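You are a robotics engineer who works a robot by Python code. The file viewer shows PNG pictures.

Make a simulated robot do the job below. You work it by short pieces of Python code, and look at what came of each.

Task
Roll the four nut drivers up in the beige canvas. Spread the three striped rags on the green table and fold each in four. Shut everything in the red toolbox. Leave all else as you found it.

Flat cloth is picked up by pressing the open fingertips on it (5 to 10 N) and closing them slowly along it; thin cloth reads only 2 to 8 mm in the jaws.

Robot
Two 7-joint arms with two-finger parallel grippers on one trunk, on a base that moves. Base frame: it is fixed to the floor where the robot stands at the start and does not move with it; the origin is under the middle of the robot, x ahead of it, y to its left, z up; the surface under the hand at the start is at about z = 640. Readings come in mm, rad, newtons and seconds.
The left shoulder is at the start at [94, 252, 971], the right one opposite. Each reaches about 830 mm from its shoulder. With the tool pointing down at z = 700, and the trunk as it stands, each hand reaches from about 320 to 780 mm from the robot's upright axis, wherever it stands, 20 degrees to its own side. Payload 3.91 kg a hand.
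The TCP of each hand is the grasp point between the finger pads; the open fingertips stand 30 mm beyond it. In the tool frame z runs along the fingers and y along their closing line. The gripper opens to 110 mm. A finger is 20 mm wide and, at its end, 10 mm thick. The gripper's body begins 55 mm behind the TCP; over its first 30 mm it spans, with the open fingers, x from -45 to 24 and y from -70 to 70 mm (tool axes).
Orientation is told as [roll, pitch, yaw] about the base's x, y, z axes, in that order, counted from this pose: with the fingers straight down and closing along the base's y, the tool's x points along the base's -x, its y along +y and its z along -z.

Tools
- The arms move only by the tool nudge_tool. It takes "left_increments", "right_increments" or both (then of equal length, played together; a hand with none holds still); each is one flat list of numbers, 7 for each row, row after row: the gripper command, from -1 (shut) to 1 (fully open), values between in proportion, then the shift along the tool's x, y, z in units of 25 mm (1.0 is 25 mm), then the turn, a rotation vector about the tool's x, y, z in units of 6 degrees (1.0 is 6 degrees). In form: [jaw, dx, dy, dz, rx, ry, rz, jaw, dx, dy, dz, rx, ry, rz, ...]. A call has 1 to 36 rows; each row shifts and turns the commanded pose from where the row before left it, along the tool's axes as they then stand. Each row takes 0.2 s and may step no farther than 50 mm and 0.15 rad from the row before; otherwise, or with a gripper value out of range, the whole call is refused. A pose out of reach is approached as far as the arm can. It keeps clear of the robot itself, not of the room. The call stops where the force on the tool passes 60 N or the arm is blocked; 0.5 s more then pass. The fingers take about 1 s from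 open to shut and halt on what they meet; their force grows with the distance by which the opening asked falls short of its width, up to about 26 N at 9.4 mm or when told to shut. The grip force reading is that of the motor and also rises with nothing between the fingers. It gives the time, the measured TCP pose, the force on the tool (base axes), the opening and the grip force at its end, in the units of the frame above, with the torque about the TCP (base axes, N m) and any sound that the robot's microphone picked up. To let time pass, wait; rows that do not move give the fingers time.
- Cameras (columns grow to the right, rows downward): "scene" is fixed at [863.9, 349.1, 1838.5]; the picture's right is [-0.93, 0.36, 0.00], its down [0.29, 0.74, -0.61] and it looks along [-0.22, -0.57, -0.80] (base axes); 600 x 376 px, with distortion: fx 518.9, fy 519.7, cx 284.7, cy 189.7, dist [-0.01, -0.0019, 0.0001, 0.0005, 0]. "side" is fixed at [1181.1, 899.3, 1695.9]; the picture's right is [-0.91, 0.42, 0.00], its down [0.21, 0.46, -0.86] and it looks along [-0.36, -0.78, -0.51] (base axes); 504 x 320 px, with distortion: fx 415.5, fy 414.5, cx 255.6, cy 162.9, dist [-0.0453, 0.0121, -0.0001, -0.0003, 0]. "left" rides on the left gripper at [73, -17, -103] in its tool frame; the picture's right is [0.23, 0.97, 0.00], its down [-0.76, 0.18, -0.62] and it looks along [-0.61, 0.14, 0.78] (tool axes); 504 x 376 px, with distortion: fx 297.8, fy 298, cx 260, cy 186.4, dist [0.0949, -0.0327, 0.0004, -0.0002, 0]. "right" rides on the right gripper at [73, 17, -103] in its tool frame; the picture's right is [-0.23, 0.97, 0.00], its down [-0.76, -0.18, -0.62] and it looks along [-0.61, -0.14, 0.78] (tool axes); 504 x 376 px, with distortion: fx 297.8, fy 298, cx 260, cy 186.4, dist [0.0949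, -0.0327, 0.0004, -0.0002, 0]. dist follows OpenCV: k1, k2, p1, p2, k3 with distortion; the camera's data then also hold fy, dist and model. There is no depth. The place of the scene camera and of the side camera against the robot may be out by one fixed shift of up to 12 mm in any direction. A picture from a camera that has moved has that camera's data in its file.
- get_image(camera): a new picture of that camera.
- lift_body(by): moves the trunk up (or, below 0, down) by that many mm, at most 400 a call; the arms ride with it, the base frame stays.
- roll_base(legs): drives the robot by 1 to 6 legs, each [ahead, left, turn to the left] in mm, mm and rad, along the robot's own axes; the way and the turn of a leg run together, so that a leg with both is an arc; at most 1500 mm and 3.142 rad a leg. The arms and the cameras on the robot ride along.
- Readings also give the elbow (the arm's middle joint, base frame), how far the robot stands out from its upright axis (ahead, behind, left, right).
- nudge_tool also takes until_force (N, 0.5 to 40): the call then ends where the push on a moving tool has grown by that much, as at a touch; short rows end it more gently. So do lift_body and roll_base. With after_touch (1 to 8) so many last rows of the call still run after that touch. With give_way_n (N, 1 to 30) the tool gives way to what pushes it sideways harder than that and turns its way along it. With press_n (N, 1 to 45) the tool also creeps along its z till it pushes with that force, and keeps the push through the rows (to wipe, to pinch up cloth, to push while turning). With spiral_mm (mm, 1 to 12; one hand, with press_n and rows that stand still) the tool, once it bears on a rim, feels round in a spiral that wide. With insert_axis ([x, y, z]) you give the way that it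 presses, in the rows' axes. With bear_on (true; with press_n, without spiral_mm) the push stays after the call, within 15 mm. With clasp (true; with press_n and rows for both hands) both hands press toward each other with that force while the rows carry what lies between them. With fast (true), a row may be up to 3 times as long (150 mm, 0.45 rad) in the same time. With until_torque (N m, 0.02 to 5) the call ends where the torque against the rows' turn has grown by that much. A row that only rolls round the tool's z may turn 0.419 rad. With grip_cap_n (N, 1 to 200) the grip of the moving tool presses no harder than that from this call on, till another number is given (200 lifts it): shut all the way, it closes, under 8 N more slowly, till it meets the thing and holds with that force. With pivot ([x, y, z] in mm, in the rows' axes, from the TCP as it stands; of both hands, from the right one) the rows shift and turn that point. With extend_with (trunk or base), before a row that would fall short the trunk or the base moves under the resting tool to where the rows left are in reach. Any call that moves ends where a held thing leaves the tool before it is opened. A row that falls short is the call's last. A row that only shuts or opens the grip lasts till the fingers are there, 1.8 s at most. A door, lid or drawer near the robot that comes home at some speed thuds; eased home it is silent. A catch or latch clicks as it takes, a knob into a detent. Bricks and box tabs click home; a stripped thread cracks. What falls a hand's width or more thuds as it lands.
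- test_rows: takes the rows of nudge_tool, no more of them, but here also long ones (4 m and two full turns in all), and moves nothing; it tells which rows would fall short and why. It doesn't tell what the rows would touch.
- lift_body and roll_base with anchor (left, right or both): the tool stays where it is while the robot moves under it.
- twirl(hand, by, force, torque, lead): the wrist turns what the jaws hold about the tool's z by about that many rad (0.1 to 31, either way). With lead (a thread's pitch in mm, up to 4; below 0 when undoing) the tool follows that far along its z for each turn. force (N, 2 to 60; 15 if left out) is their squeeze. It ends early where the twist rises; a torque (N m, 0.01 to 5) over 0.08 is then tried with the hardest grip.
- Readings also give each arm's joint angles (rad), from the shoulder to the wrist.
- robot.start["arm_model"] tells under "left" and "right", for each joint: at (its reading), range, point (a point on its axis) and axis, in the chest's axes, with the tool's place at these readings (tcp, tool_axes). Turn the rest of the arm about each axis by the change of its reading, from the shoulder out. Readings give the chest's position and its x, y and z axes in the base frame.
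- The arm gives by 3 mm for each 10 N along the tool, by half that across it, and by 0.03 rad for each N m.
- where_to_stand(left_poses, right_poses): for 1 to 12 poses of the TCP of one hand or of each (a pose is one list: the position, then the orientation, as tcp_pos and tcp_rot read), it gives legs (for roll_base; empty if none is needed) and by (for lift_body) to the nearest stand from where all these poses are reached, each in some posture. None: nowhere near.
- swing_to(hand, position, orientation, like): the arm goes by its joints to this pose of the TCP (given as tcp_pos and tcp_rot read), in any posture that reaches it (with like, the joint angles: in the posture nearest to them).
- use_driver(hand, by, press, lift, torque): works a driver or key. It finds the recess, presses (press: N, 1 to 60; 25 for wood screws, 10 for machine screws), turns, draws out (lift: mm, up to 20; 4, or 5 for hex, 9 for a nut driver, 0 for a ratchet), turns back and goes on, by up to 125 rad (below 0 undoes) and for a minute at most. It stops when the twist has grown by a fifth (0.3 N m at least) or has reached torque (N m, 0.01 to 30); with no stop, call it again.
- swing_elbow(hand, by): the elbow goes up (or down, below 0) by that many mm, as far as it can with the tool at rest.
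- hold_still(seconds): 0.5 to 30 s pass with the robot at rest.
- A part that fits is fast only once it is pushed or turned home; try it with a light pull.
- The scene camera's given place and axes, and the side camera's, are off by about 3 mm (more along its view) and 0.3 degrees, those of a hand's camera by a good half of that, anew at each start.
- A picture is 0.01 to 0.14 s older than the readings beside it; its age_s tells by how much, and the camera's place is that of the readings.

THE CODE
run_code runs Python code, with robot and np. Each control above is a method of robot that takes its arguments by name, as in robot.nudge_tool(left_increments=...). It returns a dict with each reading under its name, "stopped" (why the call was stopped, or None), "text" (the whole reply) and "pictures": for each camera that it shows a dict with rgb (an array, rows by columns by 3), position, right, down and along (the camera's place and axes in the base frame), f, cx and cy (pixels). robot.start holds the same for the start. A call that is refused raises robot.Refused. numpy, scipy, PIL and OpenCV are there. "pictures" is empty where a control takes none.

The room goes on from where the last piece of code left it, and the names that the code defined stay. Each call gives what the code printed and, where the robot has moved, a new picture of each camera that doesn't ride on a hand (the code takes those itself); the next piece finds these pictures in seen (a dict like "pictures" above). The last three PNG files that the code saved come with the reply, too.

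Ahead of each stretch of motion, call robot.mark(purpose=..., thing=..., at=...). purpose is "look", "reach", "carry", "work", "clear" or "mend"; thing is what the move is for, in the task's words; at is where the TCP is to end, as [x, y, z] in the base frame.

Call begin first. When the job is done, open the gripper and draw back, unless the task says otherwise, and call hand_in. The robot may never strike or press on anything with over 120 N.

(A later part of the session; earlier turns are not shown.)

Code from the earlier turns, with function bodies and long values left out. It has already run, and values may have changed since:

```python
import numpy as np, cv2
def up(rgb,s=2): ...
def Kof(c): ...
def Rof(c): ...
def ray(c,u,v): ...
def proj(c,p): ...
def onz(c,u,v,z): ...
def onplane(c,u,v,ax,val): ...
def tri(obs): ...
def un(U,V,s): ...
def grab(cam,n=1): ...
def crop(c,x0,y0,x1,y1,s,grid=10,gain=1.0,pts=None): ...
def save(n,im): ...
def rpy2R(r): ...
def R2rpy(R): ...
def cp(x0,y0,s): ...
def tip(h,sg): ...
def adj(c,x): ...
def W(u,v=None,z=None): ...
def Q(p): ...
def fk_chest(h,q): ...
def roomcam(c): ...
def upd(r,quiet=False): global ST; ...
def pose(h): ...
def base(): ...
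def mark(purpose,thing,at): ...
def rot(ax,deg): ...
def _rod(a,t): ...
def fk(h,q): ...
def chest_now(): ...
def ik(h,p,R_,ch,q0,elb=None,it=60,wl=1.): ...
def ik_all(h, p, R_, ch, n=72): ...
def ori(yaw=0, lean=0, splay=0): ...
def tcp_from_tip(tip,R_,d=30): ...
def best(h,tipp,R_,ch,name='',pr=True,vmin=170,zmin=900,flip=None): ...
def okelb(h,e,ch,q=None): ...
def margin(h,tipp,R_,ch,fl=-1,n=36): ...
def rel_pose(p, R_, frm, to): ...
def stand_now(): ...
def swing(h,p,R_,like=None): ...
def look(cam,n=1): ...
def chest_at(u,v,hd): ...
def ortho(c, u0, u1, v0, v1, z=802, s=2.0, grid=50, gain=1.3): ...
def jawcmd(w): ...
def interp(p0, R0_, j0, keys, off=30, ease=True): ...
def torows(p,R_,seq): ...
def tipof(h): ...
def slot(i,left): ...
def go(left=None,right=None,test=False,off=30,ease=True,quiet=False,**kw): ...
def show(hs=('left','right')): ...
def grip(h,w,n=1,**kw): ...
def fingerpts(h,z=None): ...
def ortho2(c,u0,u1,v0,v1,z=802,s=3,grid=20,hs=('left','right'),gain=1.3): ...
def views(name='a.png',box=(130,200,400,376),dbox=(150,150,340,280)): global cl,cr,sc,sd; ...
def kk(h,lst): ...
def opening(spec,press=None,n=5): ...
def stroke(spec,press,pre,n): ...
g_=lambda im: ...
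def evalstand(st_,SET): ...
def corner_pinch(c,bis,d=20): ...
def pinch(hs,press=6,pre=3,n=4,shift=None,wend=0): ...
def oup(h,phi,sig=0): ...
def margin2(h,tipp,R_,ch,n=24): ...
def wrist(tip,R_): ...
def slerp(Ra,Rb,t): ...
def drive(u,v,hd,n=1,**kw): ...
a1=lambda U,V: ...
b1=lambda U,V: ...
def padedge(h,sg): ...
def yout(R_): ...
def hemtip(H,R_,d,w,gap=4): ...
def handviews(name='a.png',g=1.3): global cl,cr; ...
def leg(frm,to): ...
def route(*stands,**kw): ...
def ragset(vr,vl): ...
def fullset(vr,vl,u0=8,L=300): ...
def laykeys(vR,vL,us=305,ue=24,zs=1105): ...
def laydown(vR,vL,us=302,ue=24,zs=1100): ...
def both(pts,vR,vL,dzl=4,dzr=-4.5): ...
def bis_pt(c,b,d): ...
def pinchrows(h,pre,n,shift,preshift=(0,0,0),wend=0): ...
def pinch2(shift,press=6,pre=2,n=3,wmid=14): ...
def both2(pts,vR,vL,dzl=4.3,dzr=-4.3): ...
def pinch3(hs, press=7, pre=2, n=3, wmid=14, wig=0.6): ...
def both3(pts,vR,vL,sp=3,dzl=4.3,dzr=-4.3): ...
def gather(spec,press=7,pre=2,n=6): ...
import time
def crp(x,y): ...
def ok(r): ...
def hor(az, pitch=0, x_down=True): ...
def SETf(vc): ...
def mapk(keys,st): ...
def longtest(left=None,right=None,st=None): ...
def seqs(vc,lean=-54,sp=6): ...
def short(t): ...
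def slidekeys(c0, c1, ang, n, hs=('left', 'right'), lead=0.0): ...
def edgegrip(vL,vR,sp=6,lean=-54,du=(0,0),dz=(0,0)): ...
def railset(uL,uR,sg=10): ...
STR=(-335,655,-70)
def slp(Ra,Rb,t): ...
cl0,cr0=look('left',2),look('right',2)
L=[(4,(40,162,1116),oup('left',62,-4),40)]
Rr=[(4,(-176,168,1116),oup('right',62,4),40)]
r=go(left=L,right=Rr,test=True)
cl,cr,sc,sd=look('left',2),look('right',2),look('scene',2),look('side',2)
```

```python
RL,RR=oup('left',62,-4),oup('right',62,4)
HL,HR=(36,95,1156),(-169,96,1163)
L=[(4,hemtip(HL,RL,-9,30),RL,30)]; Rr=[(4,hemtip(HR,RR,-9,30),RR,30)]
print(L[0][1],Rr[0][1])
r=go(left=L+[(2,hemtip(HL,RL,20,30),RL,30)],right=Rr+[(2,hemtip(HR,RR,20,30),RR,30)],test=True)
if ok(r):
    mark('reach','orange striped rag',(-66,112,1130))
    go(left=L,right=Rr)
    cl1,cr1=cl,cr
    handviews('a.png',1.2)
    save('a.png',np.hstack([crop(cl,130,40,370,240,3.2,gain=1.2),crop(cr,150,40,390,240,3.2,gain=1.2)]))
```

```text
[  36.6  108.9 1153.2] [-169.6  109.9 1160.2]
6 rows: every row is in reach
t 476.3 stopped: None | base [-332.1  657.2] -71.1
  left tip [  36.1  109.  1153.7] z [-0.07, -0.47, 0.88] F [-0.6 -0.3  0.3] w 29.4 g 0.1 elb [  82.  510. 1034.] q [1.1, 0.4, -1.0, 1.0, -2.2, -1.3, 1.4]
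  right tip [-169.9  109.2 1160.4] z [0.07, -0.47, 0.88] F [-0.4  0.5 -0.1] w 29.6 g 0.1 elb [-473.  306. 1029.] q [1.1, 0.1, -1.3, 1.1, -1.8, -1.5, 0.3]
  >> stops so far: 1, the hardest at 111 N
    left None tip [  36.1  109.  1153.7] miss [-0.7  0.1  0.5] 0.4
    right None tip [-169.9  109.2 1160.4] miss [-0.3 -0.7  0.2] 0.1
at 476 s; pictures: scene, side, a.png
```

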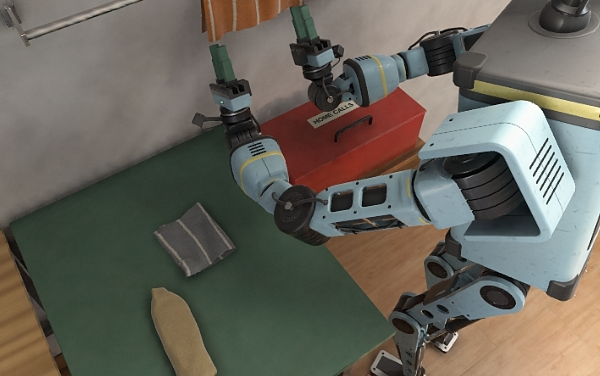

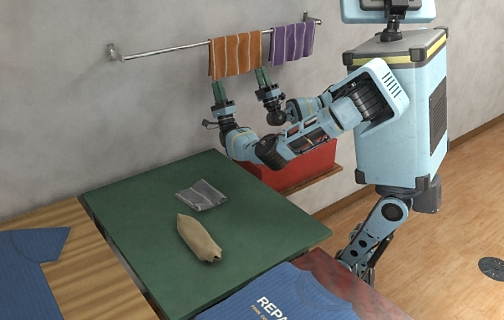

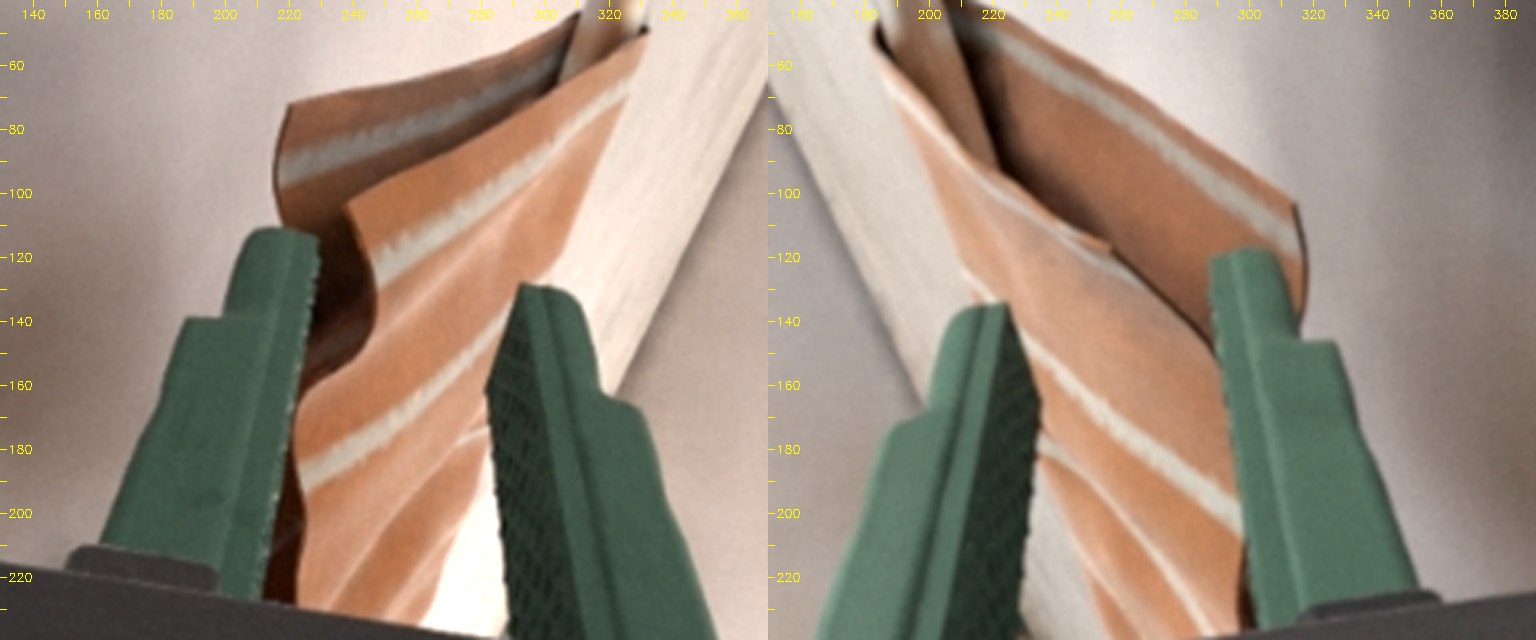

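```python
L=[(3,hemtip(HL,RL,21,30)+[0,1,0],RL,28)]; Rr=[(3,hemtip(HR,RR,21,30)+[2,0,0],RR,28)]
mark('reach','orange striped rag',(-66,110,1157))
go(left=L,right=Rr,quiet=True); grip('both',0,1)
cl,cr=look('left'),look('right')
save('a.png',np.hstack([crop(cl,130,40,370,240,3.2,gain=1.2),crop(cr,150,40,390,240,3.2,gain=1.2)]))
```

```text
t 482.8 stopped: None | base [-332.1  657.2] -71.1
  left tip [  34.7   95.5 1179.8] z [-0.07, -0.47, 0.88] F [-0.6 -0.3  0.5] w 9.1 g 25.8 elb [  81.  499. 1046.] q [1.1, 0.3, -1.0, 1.0, -2.2, -1.2, 1.4]
  right tip [-165.9   96.1 1186.2] z [0.07, -0.47, 0.88] F [-0.4  0.4 -0.4] w 2.9 g 12.0 elb [-469.  297. 1041.] q [1.1, 0.1, -1.3, 1.1, -1.8, -1.5, 0.3]
  >> stops so far: 1, the hardest at 111 N
at 483 s; pictures: scene, side, a.png
```

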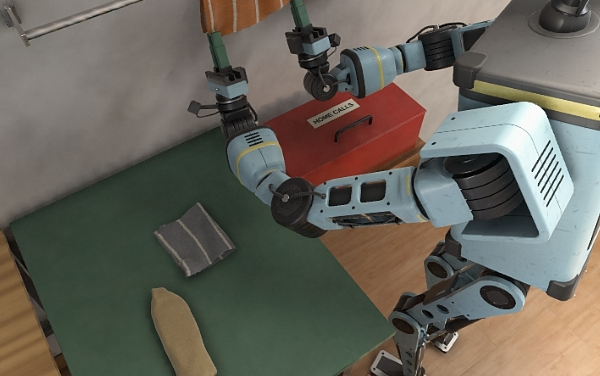

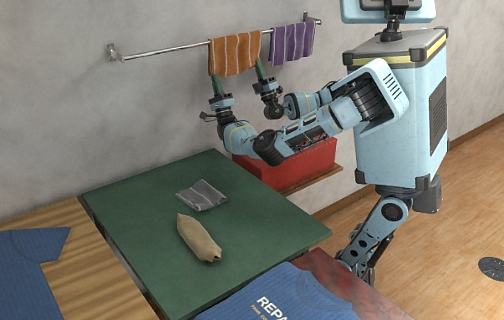

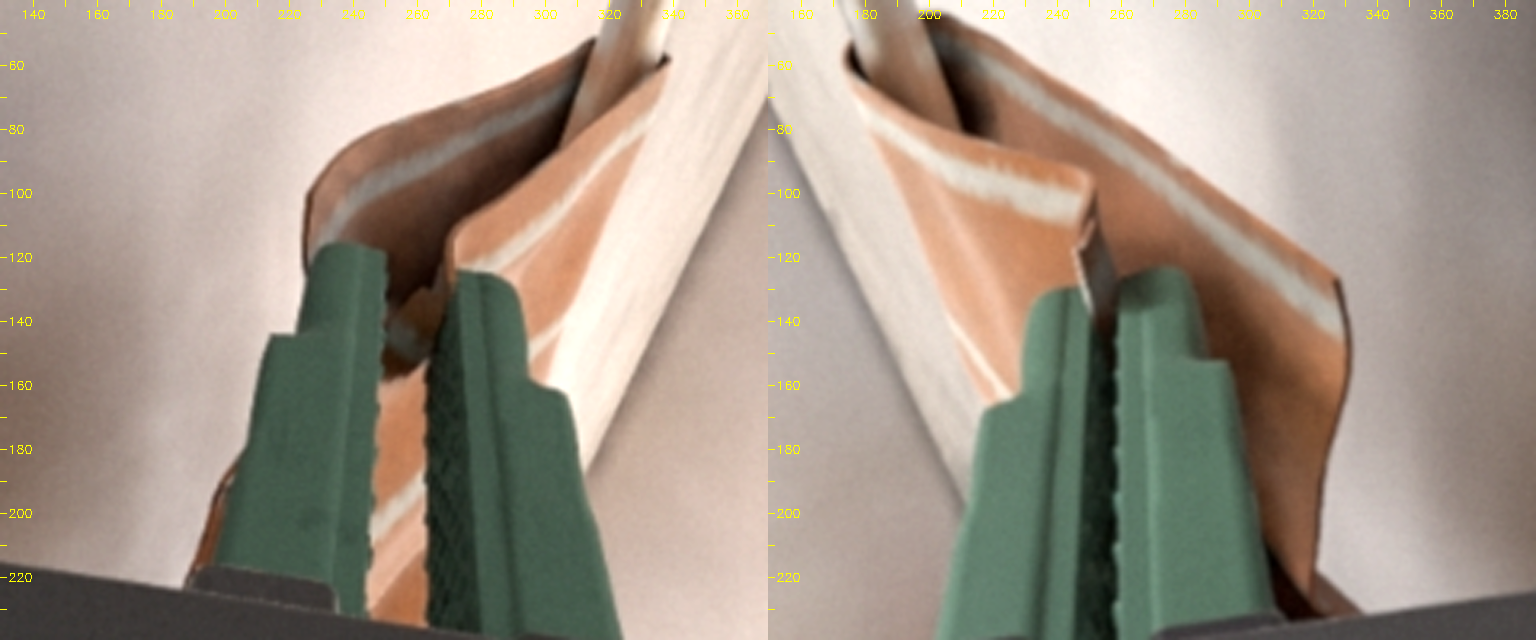

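```python
cl,cr,sc,sd=look('left',3),look('right',3),look('scene',3),look('side',3)
save('a.png',np.hstack([crop(cl,225,85,305,185,9,gain=1.8),crop(cr,215,80,295,180,9,gain=1.6)]))
save('b.png',np.hstack([crop(sc,190,0,320,70,7,gain=1.4),crop(sd,200,25,275,95,7,gain=1.4)]))
```

```text
at 483 s; pictures: a.png, b.png
```

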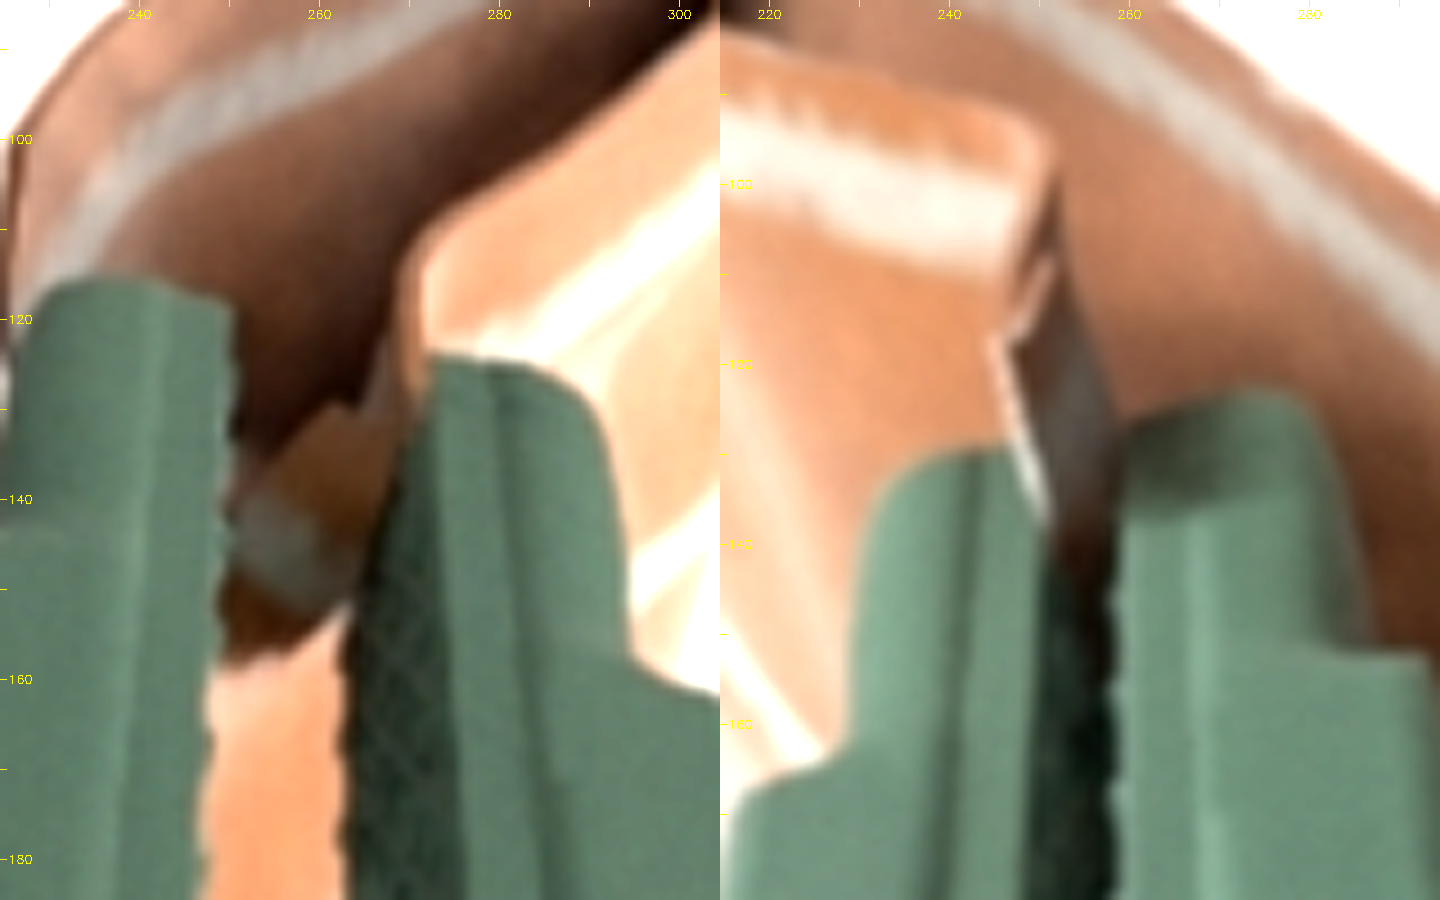

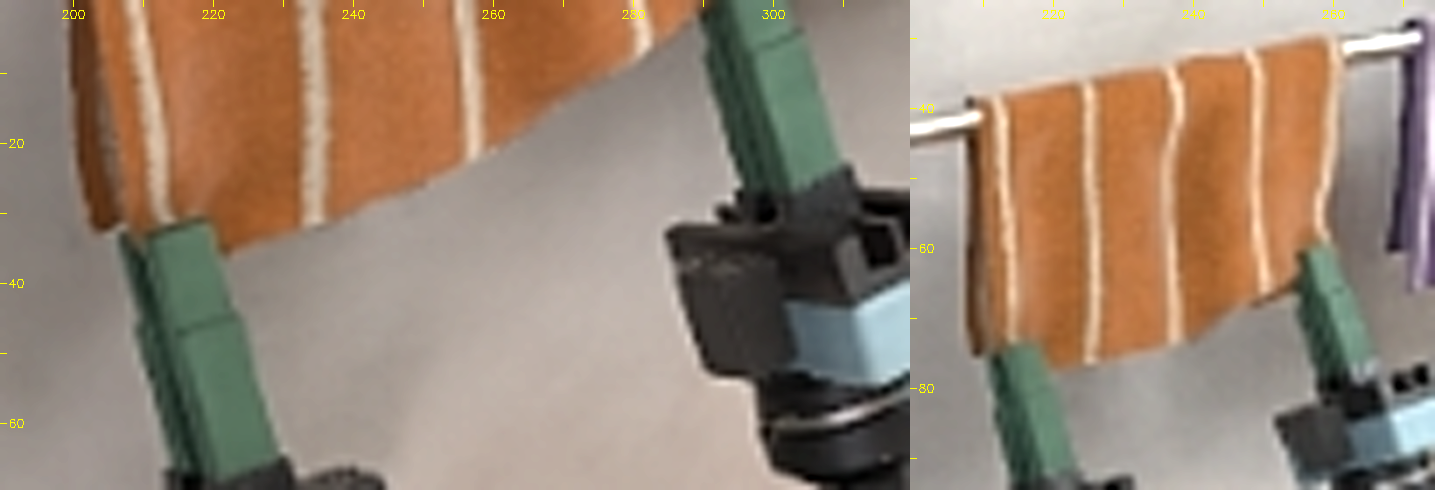

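```python
RL,RR=oup('left',82,-4),oup('right',82,4)
L=[(2,(35,96,1180),oup('left',71,-4),24),(2,(36,96,1180),RL,26)]; Rr=[(2,(-167,97,1186),oup('right',71,4),24),(2,(-169,98,1187),RR,26)]
r=go(left=L,right=Rr,test=True)
if ok(r):
    mark('mend','orange striped rag',(-66,101,1153))
    go(left=L,right=Rr)
    cl,cr=look('left',2),look('right',2)
    save('a.png',np.hstack([crop(cl,130,40,370,240,3.2,gain=1.3),crop(cr,150,40,390,240,3.2,gain=1.3)]))
```

```text
4 rows: left hand would fall short: row 4 (row 4: the arm is stretched; short by 4.0 mm and 0.105 rad; the last pose is in reach with the trunk moved by -100.0 mm; with extend_with the robot looks for a place from which the rows are in reach)
at 483 s; pictures: scene, side
```

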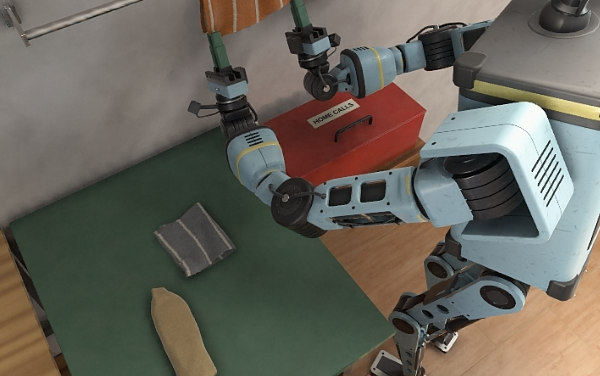

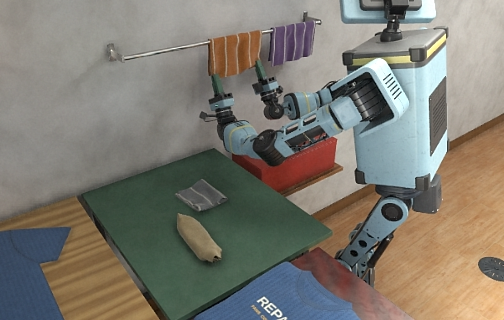

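```python
RL,RR=oup('left',76,0),oup('right',79,4)
L=[(2,(35,96,1180),oup('left',69,-2),24),(2,(36,96,1180),RL,26)]; Rr=[(2,(-167,97,1186),oup('right',70,4),24),(2,(-169,98,1187),RR,26)]
r=go(left=L,right=Rr,test=True)
if ok(r):
    mark('mend','orange striped rag',(-66,101,1153))
    go(left=L,right=Rr)
    cl,cr=look('left',2),look('right',2)
    save('a.png',np.hstack([crop(cl,130,40,370,240,3.2,gain=1.3),crop(cr,150,40,390,240,3.2,gain=1.3)]))
```

```text
4 rows: every row is in reach
t 484.2 stopped: None | base [-332.   657.3] -71.1
  left tip [  36.3   96.7 1179.2] z [-0.0, -0.24, 0.97] F [-0.  -0.2  0.4] w 24.2 g 0.1 elb [   3.  436. 1077.] q [1.3, 0.1, -1.0, 0.4, -2.3, -1.6, 1.6]
  right tip [-167.7   98.4 1187.2] z [0.08, -0.19, 0.98] F [-0.3  0.7 -0.1] w 26.9 g 0.1 elb [-433.  294. 1067.] q [1.2, -0.0, -1.4, 0.7, -2.0, -1.7, 0.5]
  >> stops so far: 1, the hardest at 111 N
    left None tip [  36.3   96.7 1179.2] miss [ 0.3  0.8 -0.8] 0.2
    right None tip [-167.7   98.4 1187.2] miss [1.1 0.3 0.2] 0.5
at 484 s; pictures: scene, side, a.png
```

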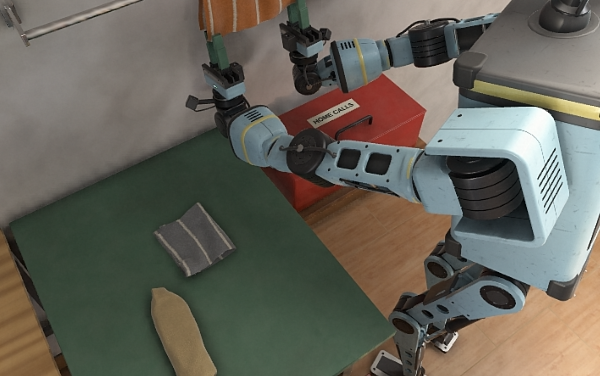

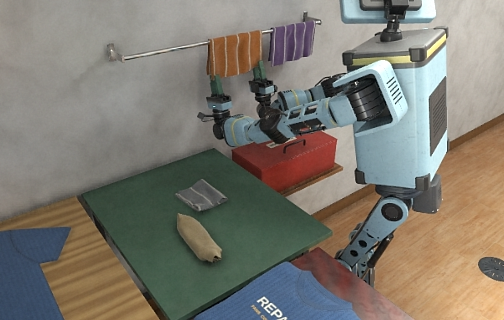

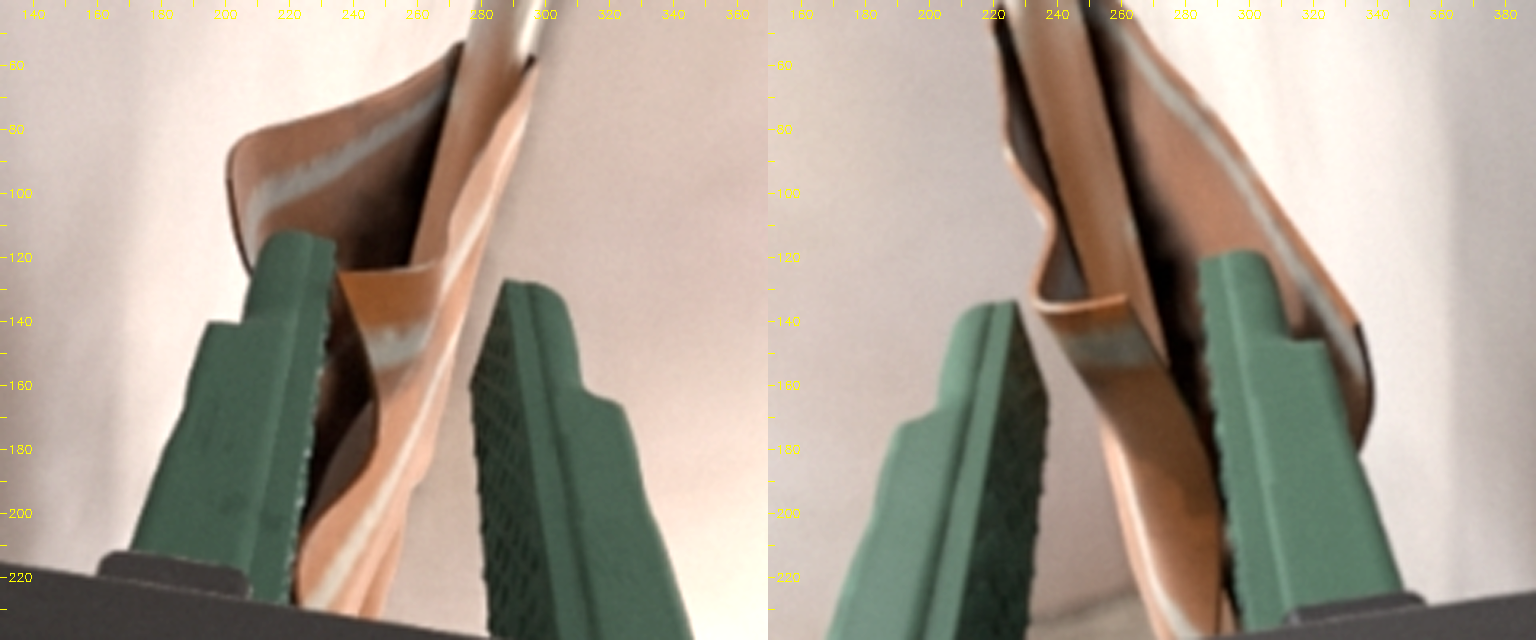

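```python
tl,tr=tipof('left'),tipof('right'); zl,zr=pose('left')[1][:,2],pose('right')[1][:,2]
L=[(2,tl+18*zl+[2,-2,0],None,24),(4,tl+8*zl+[2,0,0],None,0)]; Rr=[(2,tr+17*zr+[0,0,0],None,26),(4,tr+7*zr+[0,0,0],None,0)]
r=go(left=L,right=Rr,test=True)
if ok(r):
    go(left=L,right=Rr)
    cl,cr=look('left',2),look('right',2)
    save('a.png',np.hstack([crop(cl,130,40,370,240,3.2,gain=1.3),crop(cr,150,40,390,240,3.2,gain=1.3)]))
```

```text
6 rows: every row is in reach
t 486.1 stopped: None | base [-332.1  657.2] -71.1
  left tip [  38.8   93.7 1186.9] z [-0.0, -0.24, 0.97] F [ 0.1 -0.6  0.7] w 1.9 g 23.1 elb [   5.  434. 1081.] q [1.3, 0.1, -1.0, 0.4, -2.3, -1.6, 1.6]
  right tip [-167.6   96.4 1194.3] z [0.08, -0.19, 0.98] F [-0.2  0.8 -0.3] w 2.1 g 22.4 elb [-436.  291. 1069.] q [1.2, -0.0, -1.3, 0.8, -2.0, -1.7, 0.5]
  >> stops so far: 1, the hardest at 111 N
    left None tip [  38.8   93.7 1186.9] miss [ 0.5 -1.1 -0.1] 0.1
    right None tip [-167.6   96.4 1194.3] miss [-0.5 -0.7  0.2] 0.2
at 486 s; pictures: scene, side, a.png
```

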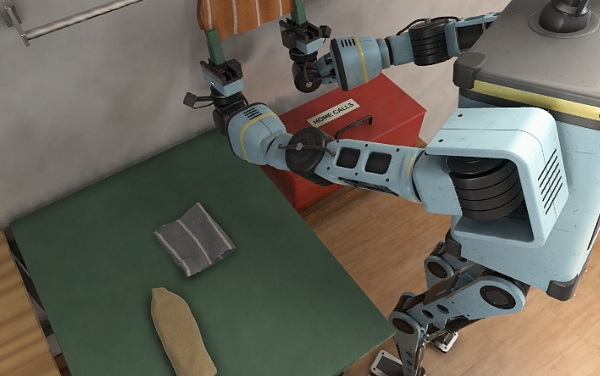

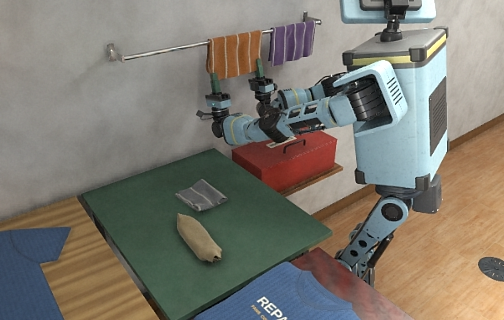

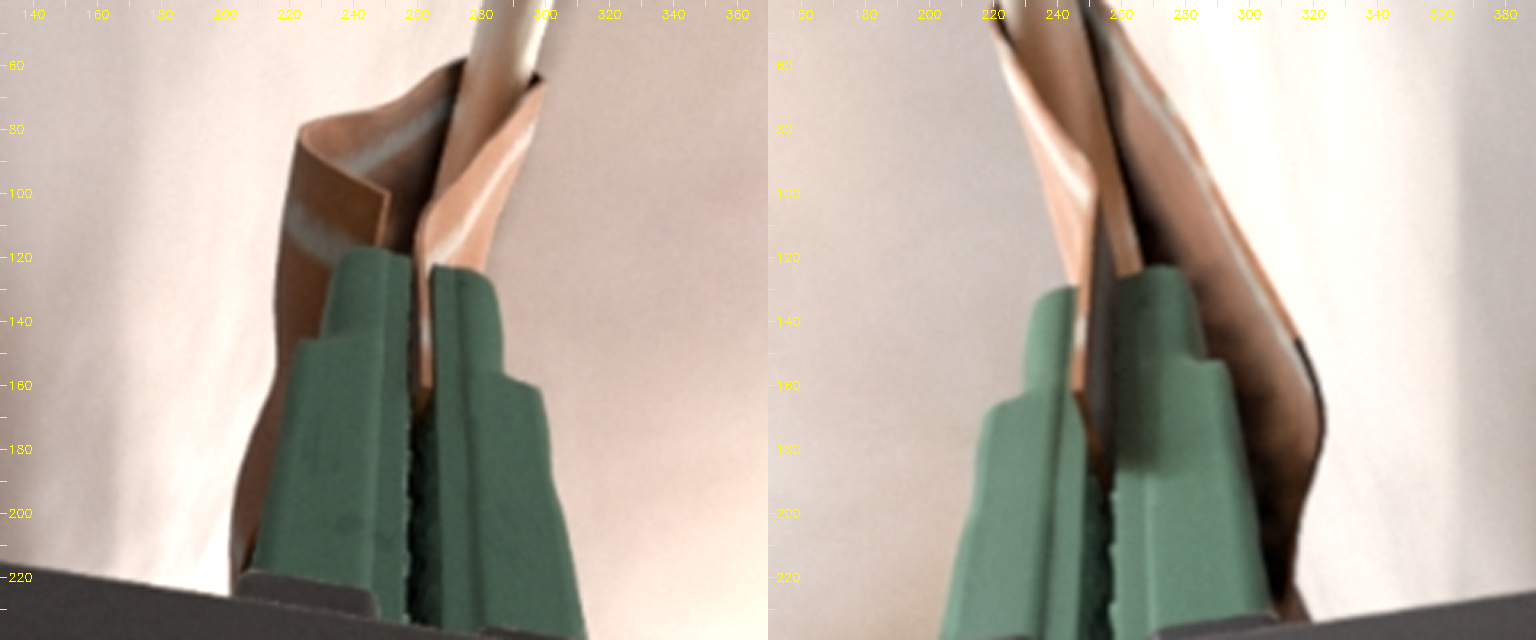

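```python
L=[(3,(39,135,1186),oup('left',62,-1),0),(5,(40,232,1215),oup('left',28,-2),0)]; Rr=[(3,(-168,137,1188),oup('right',62,3),0),(5,(-170,232,1209),oup('right',28,2),0)]
r=go(left=L,right=Rr,test=True)
if ok(r):
    mark('carry','orange striped rag',(-66,258,1198))
    go(left=L,right=Rr)
    views('a.png',box=(170,0,400,150),dbox=(190,20,330,130))
```

```text
8 rows: every row is in reach
t 488.6 stopped: None | base [-332.1  657.2] -71.1
  left tip [  39.8  232.5 1215.7] z [-0.04, -0.88, 0.47] F [-1.9  0.6  0.3] w 1.9 g 23.6 elb [ 194.  693. 1057.] q [0.7, 0.9, -0.7, 2.2, -1.1, -0.6, 0.3]
  right tip [-170.3  232.3 1209. ] z [0.04, -0.88, 0.47] F [-0.7 -0.3 -0.9] w 2.1 g 22.4 elb [-453.  374.  976.] q [0.9, -0.1, -1.2, 1.9, -1.4, -1.5, -0.6]
  >> stops so far: 1, the hardest at 111 N
    left None tip [  39.8  232.5 1215.7] miss [-0.1  0.5  0.8] 0.3
    right None tip [-170.3  232.3 1209. ] miss [-0.4  0.3  0.1] 0.3
at 490 s; pictures: scene, side, a.png
```

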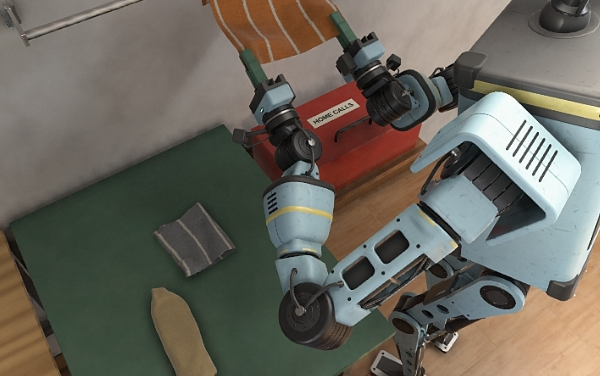

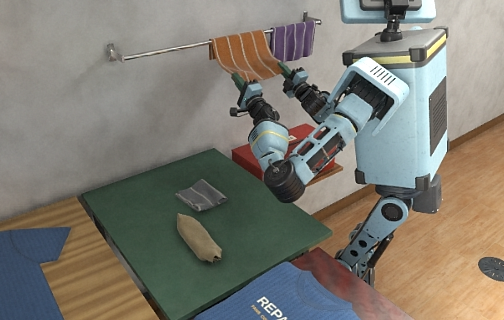

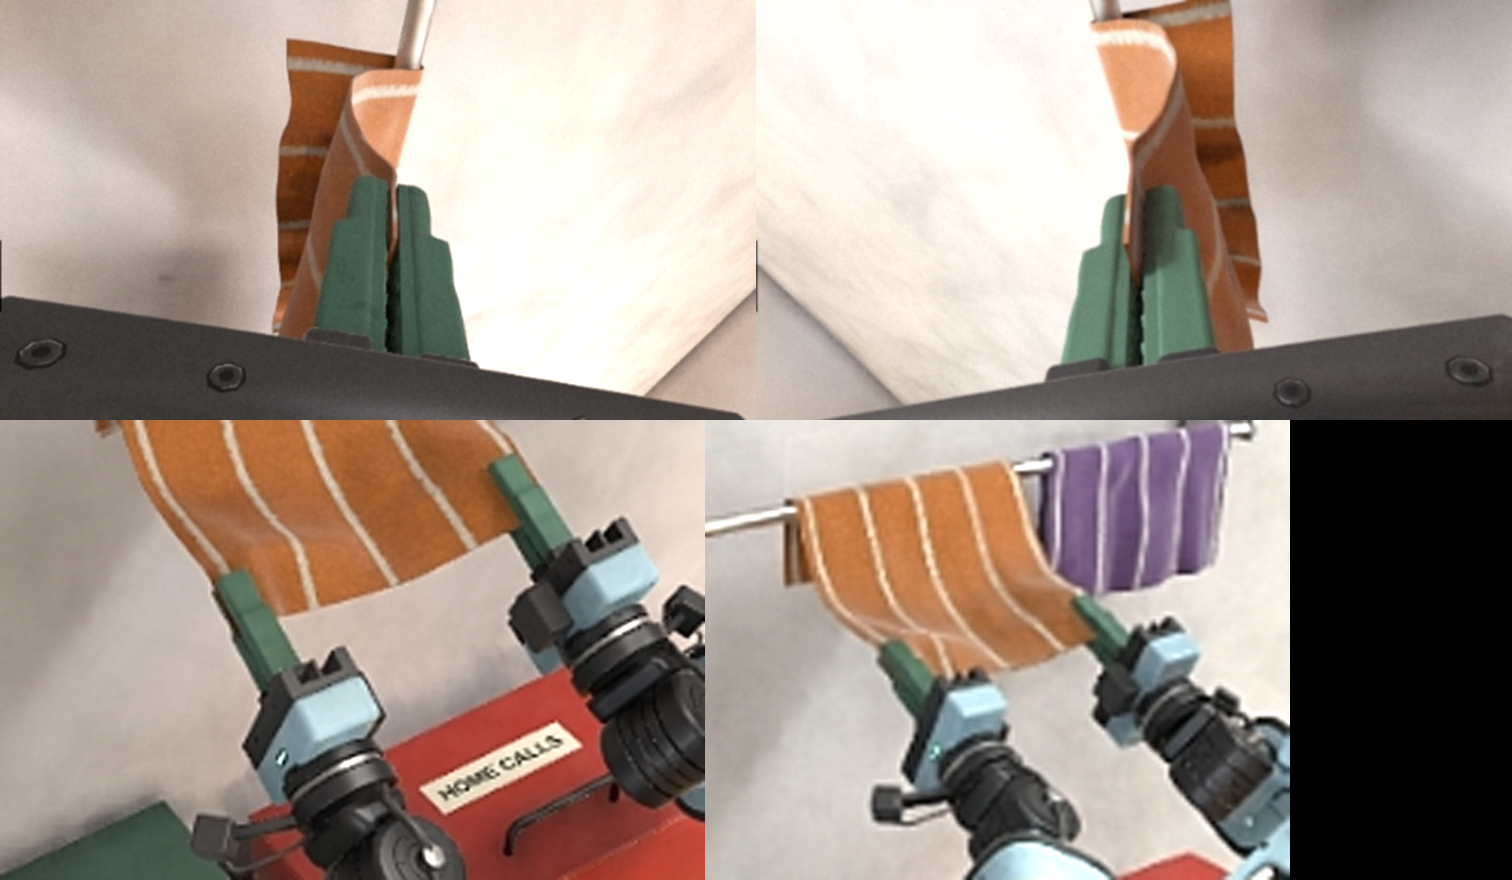

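```python
def seqF1(vR,vL):
    P=[(402,1150,-88,3),(425,1105,-88,3),(240,900,-55,3),(25,813,-38,3),(-30,828,-54,3),(2,799,-54,3),(130,940,-10,3),(258,812,8,3),(280,814,2,3)]
    return [(1,(u,vL,z+4),ori(-90,l,s),0) for u,z,l,s in P],[(1,(u,vR,z-4),ori(90,l,-s),0) for u,z,l,s in P]
for st,vc in[((-312,620,-7),560),((-305,620,-7),560),((-300,620,-5),560),((-300,630,-8),555),((-295,640,-8),555),((-305,600,-4),560)]:
    print(st,vc,short(longtest(*seqF1(vc-110,vc+110),st=st)))
```

```text
(-312, 620, -7) 560 left hand would fall short: row 5 (row 5: the arm would meet the robot's body; short by 17.0 mm and 0.07 rad / right hand would fall short: row 8 (row 8: the arm is stretched; short by 3.0 mm and 0.0 rad
(-305, 620, -7) 560 left hand would fall short: row 5 (row 5: the arm would meet the robot's body; short by 21.0 mm and 0.087 rad
(-300, 620, -5) 560 left hand would fall short: row 5 (row 5: the arm would meet the robot's body; short by 9.0 mm and 0.035 rad
(-300, 630, -8) 555 left hand would fall short: row 5 (row 5: the arm would meet the robot's body; short by 10.0 mm and 0.052 rad
(-295, 640, -8) 555 left hand would fall short: row 5 (row 5: the arm would meet the robot's body; short by 28.0 mm and 0.122 rad
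(-305, 600, -4) 560 left hand would fall short: row 5 (row 5: the arm would meet the robot's body; short by 19.0 mm and 0.087 rad
at 490 s; pictures: scene, side
```

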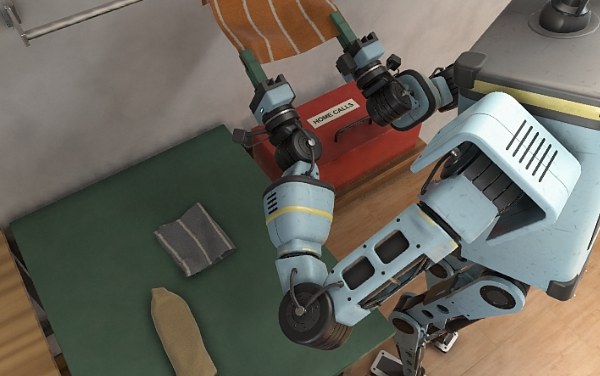

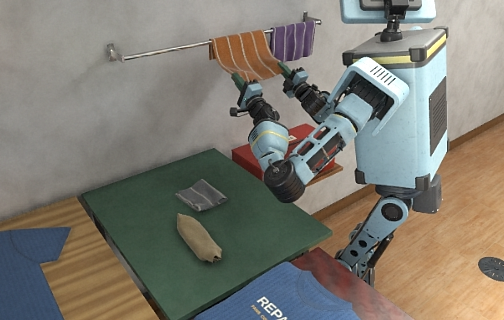

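```python
mark('carry','orange striped rag',(180,700,1200))
route((-338,775,-69),(-306,622,-6))
time.sleep(.5)
views('a.png',box=(130,170,400,376),dbox=(170,80,330,260))
```

```text
t 494.4 stopped: None | base [-306.5  616.8] -5.9
  left tip [ 234.5  780.  1215.4] z [0.79, -0.4, 0.47] F [-1.4 -1.4 -0.1] w 1.9 g 23.5 elb [-117. 1115. 1057.] q [0.7, 0.9, -0.7, 2.2, -1.1, -0.6, 0.3]
  right tip [ 146.2  589.7 1209.1] z [0.82, -0.34, 0.47] F [ 0.1 -0.5 -0.8] w 2.1 g 22.2 elb [-102.  392.  976.] q [0.9, -0.1, -1.2, 1.9, -1.4, -1.5, -0.6]
  >> stops so far: 1, the hardest at 111 N
at 496 s; pictures: scene, side, a.png
```

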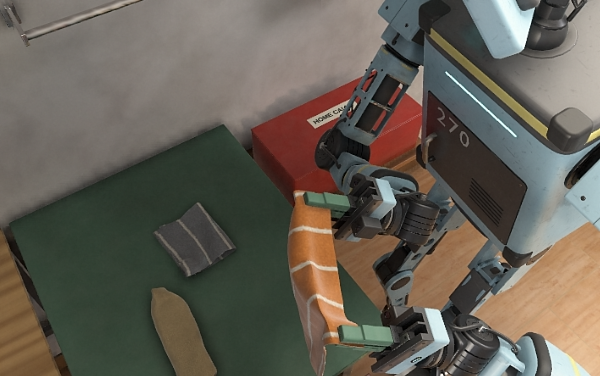

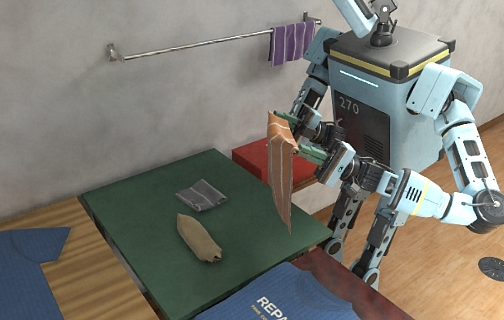

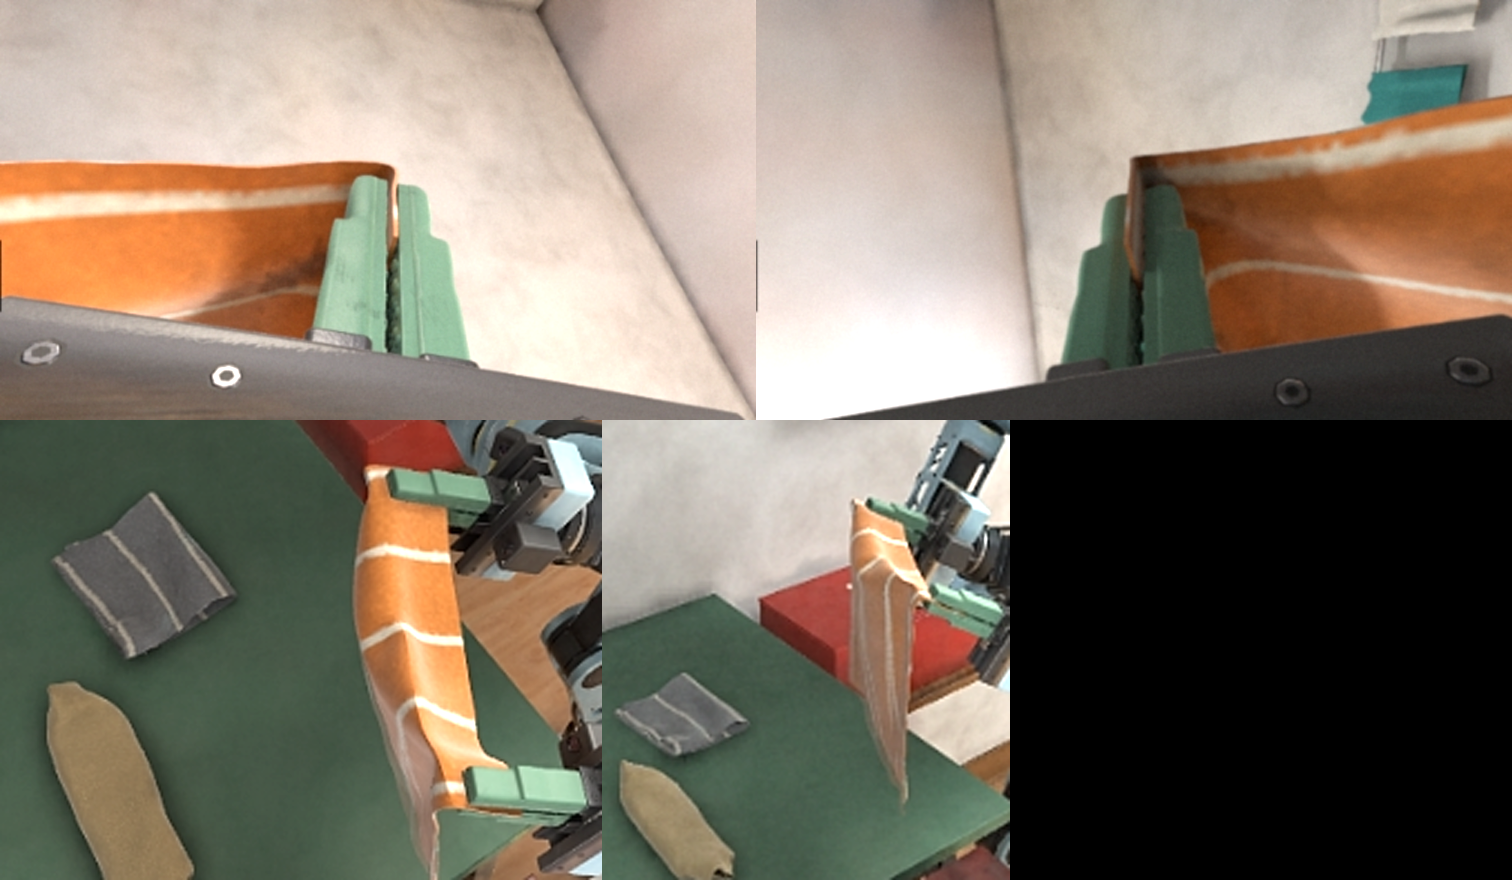

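```python
sc,sd=look('scene',2),look('side',2)
save('a.png',np.hstack([crop(sd,250,100,330,245,6,gain=1.4),np.pad(crop(sc,270,180,380,376,4,gain=1.4),((0,870-784),(0,0),(0,0)))]))
o,d=ray(sd,289.5,235)
print([(o+d*t).round(0).tolist() for t in(1080,1120,1160,1200)])
vR,vL=458,672
pts=[(6,396,1170,-92),(2,420,1102,-85),(3,362,1020,-74),(4,240,900,-55),(3,130,838,-43),(4,34,813,-36)]
L,Rr=both3(pts,vR,vL,sp=2)
r=go(left=L,right=Rr,test=True)
```

```text
[[284.0, 821.0, 998.0], [263.0, 799.0, 972.0], [242.0, 777.0, 946.0], [221.0, 755.0, 919.0]]
23 rows: every row is in reach
at 498 s; pictures: scene, side, a.png
```

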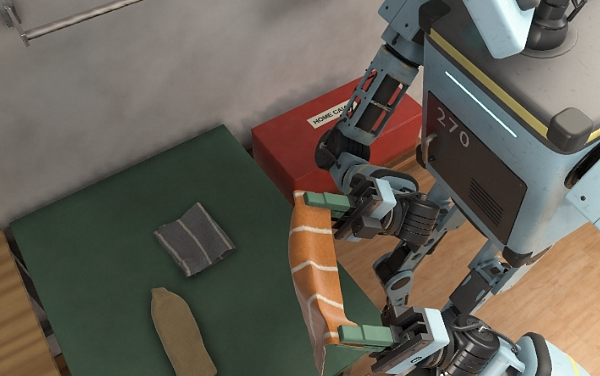

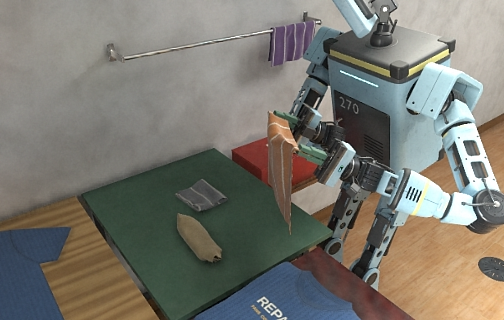

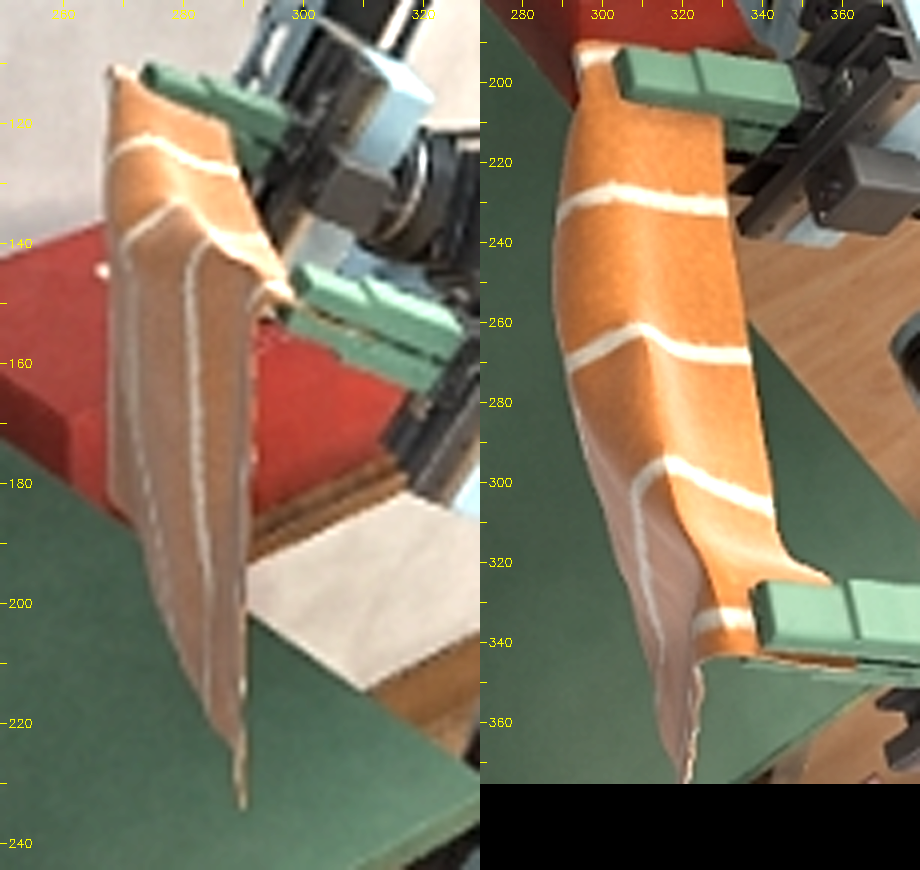

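```python
pts=[(7,396,1160,-92),(2,420,1094,-85),(3,362,1012,-74),(4,240,898,-56),(3,134,838,-47),(4,42,813,-44)]
L,Rr=both3(pts,vR,vL,sp=2)
Rr=[(n,(p[0]+5,p[1],p[2]),R_,j) for n,p,R_,j in Rr]
r=go(left=L,right=Rr,test=True)
if ok(r):
    mark('work','orange striped rag',(22,565,835))
    go(left=L,right=Rr)
    sc,sd,cl,cr=look('scene',3),look('side',3),look('left',2),look('right',2)
    save('a.png',np.hstack([ortho2(sc,-20,380,390,730,802,2.3),ortho2(sd,-20,380,390,730,802,2.3)]))
    save('b.png',np.hstack([crop(cl,0,0,504,300,1.5,gain=1.3,grid=20),crop(cr,0,0,504,300,1.5,gain=1.3,grid=20)]))
```

```text
24 rows: every row is in reach
t 503.3 stopped: None | base [-306.5  616.7] -5.9
  left tip [ 42.7 672.4 817.4] z [0.7, -0.03, -0.72] F [-3.3 -4.2  0.2] w 1.9 g 24.1 elb [-158.  982.  938.] q [0.5, 0.5, -1.3, 2.2, -0.4, -1.6, -0.2]
  right tip [ 46.8 458.2 808.8] z [0.69, 0.04, -0.72] F [ 1.8 -2.6 -2. ] w 1.9 g 22.6 elb [-263.  184.  962.] q [0.4, 0.6, -1.1, 2.2, -0.2, -1.3, -0.4]
  >> stops so far: 1, the hardest at 111 N
    left None tip [ 42.7 672.4 817.4] miss [0.6 0.3 0. ] 0.3
    right None tip [ 46.8 458.2 808.8] miss [-0.2  0.1  0.1] 0.3
at 503 s; pictures: scene, side, a.png, b.png
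```

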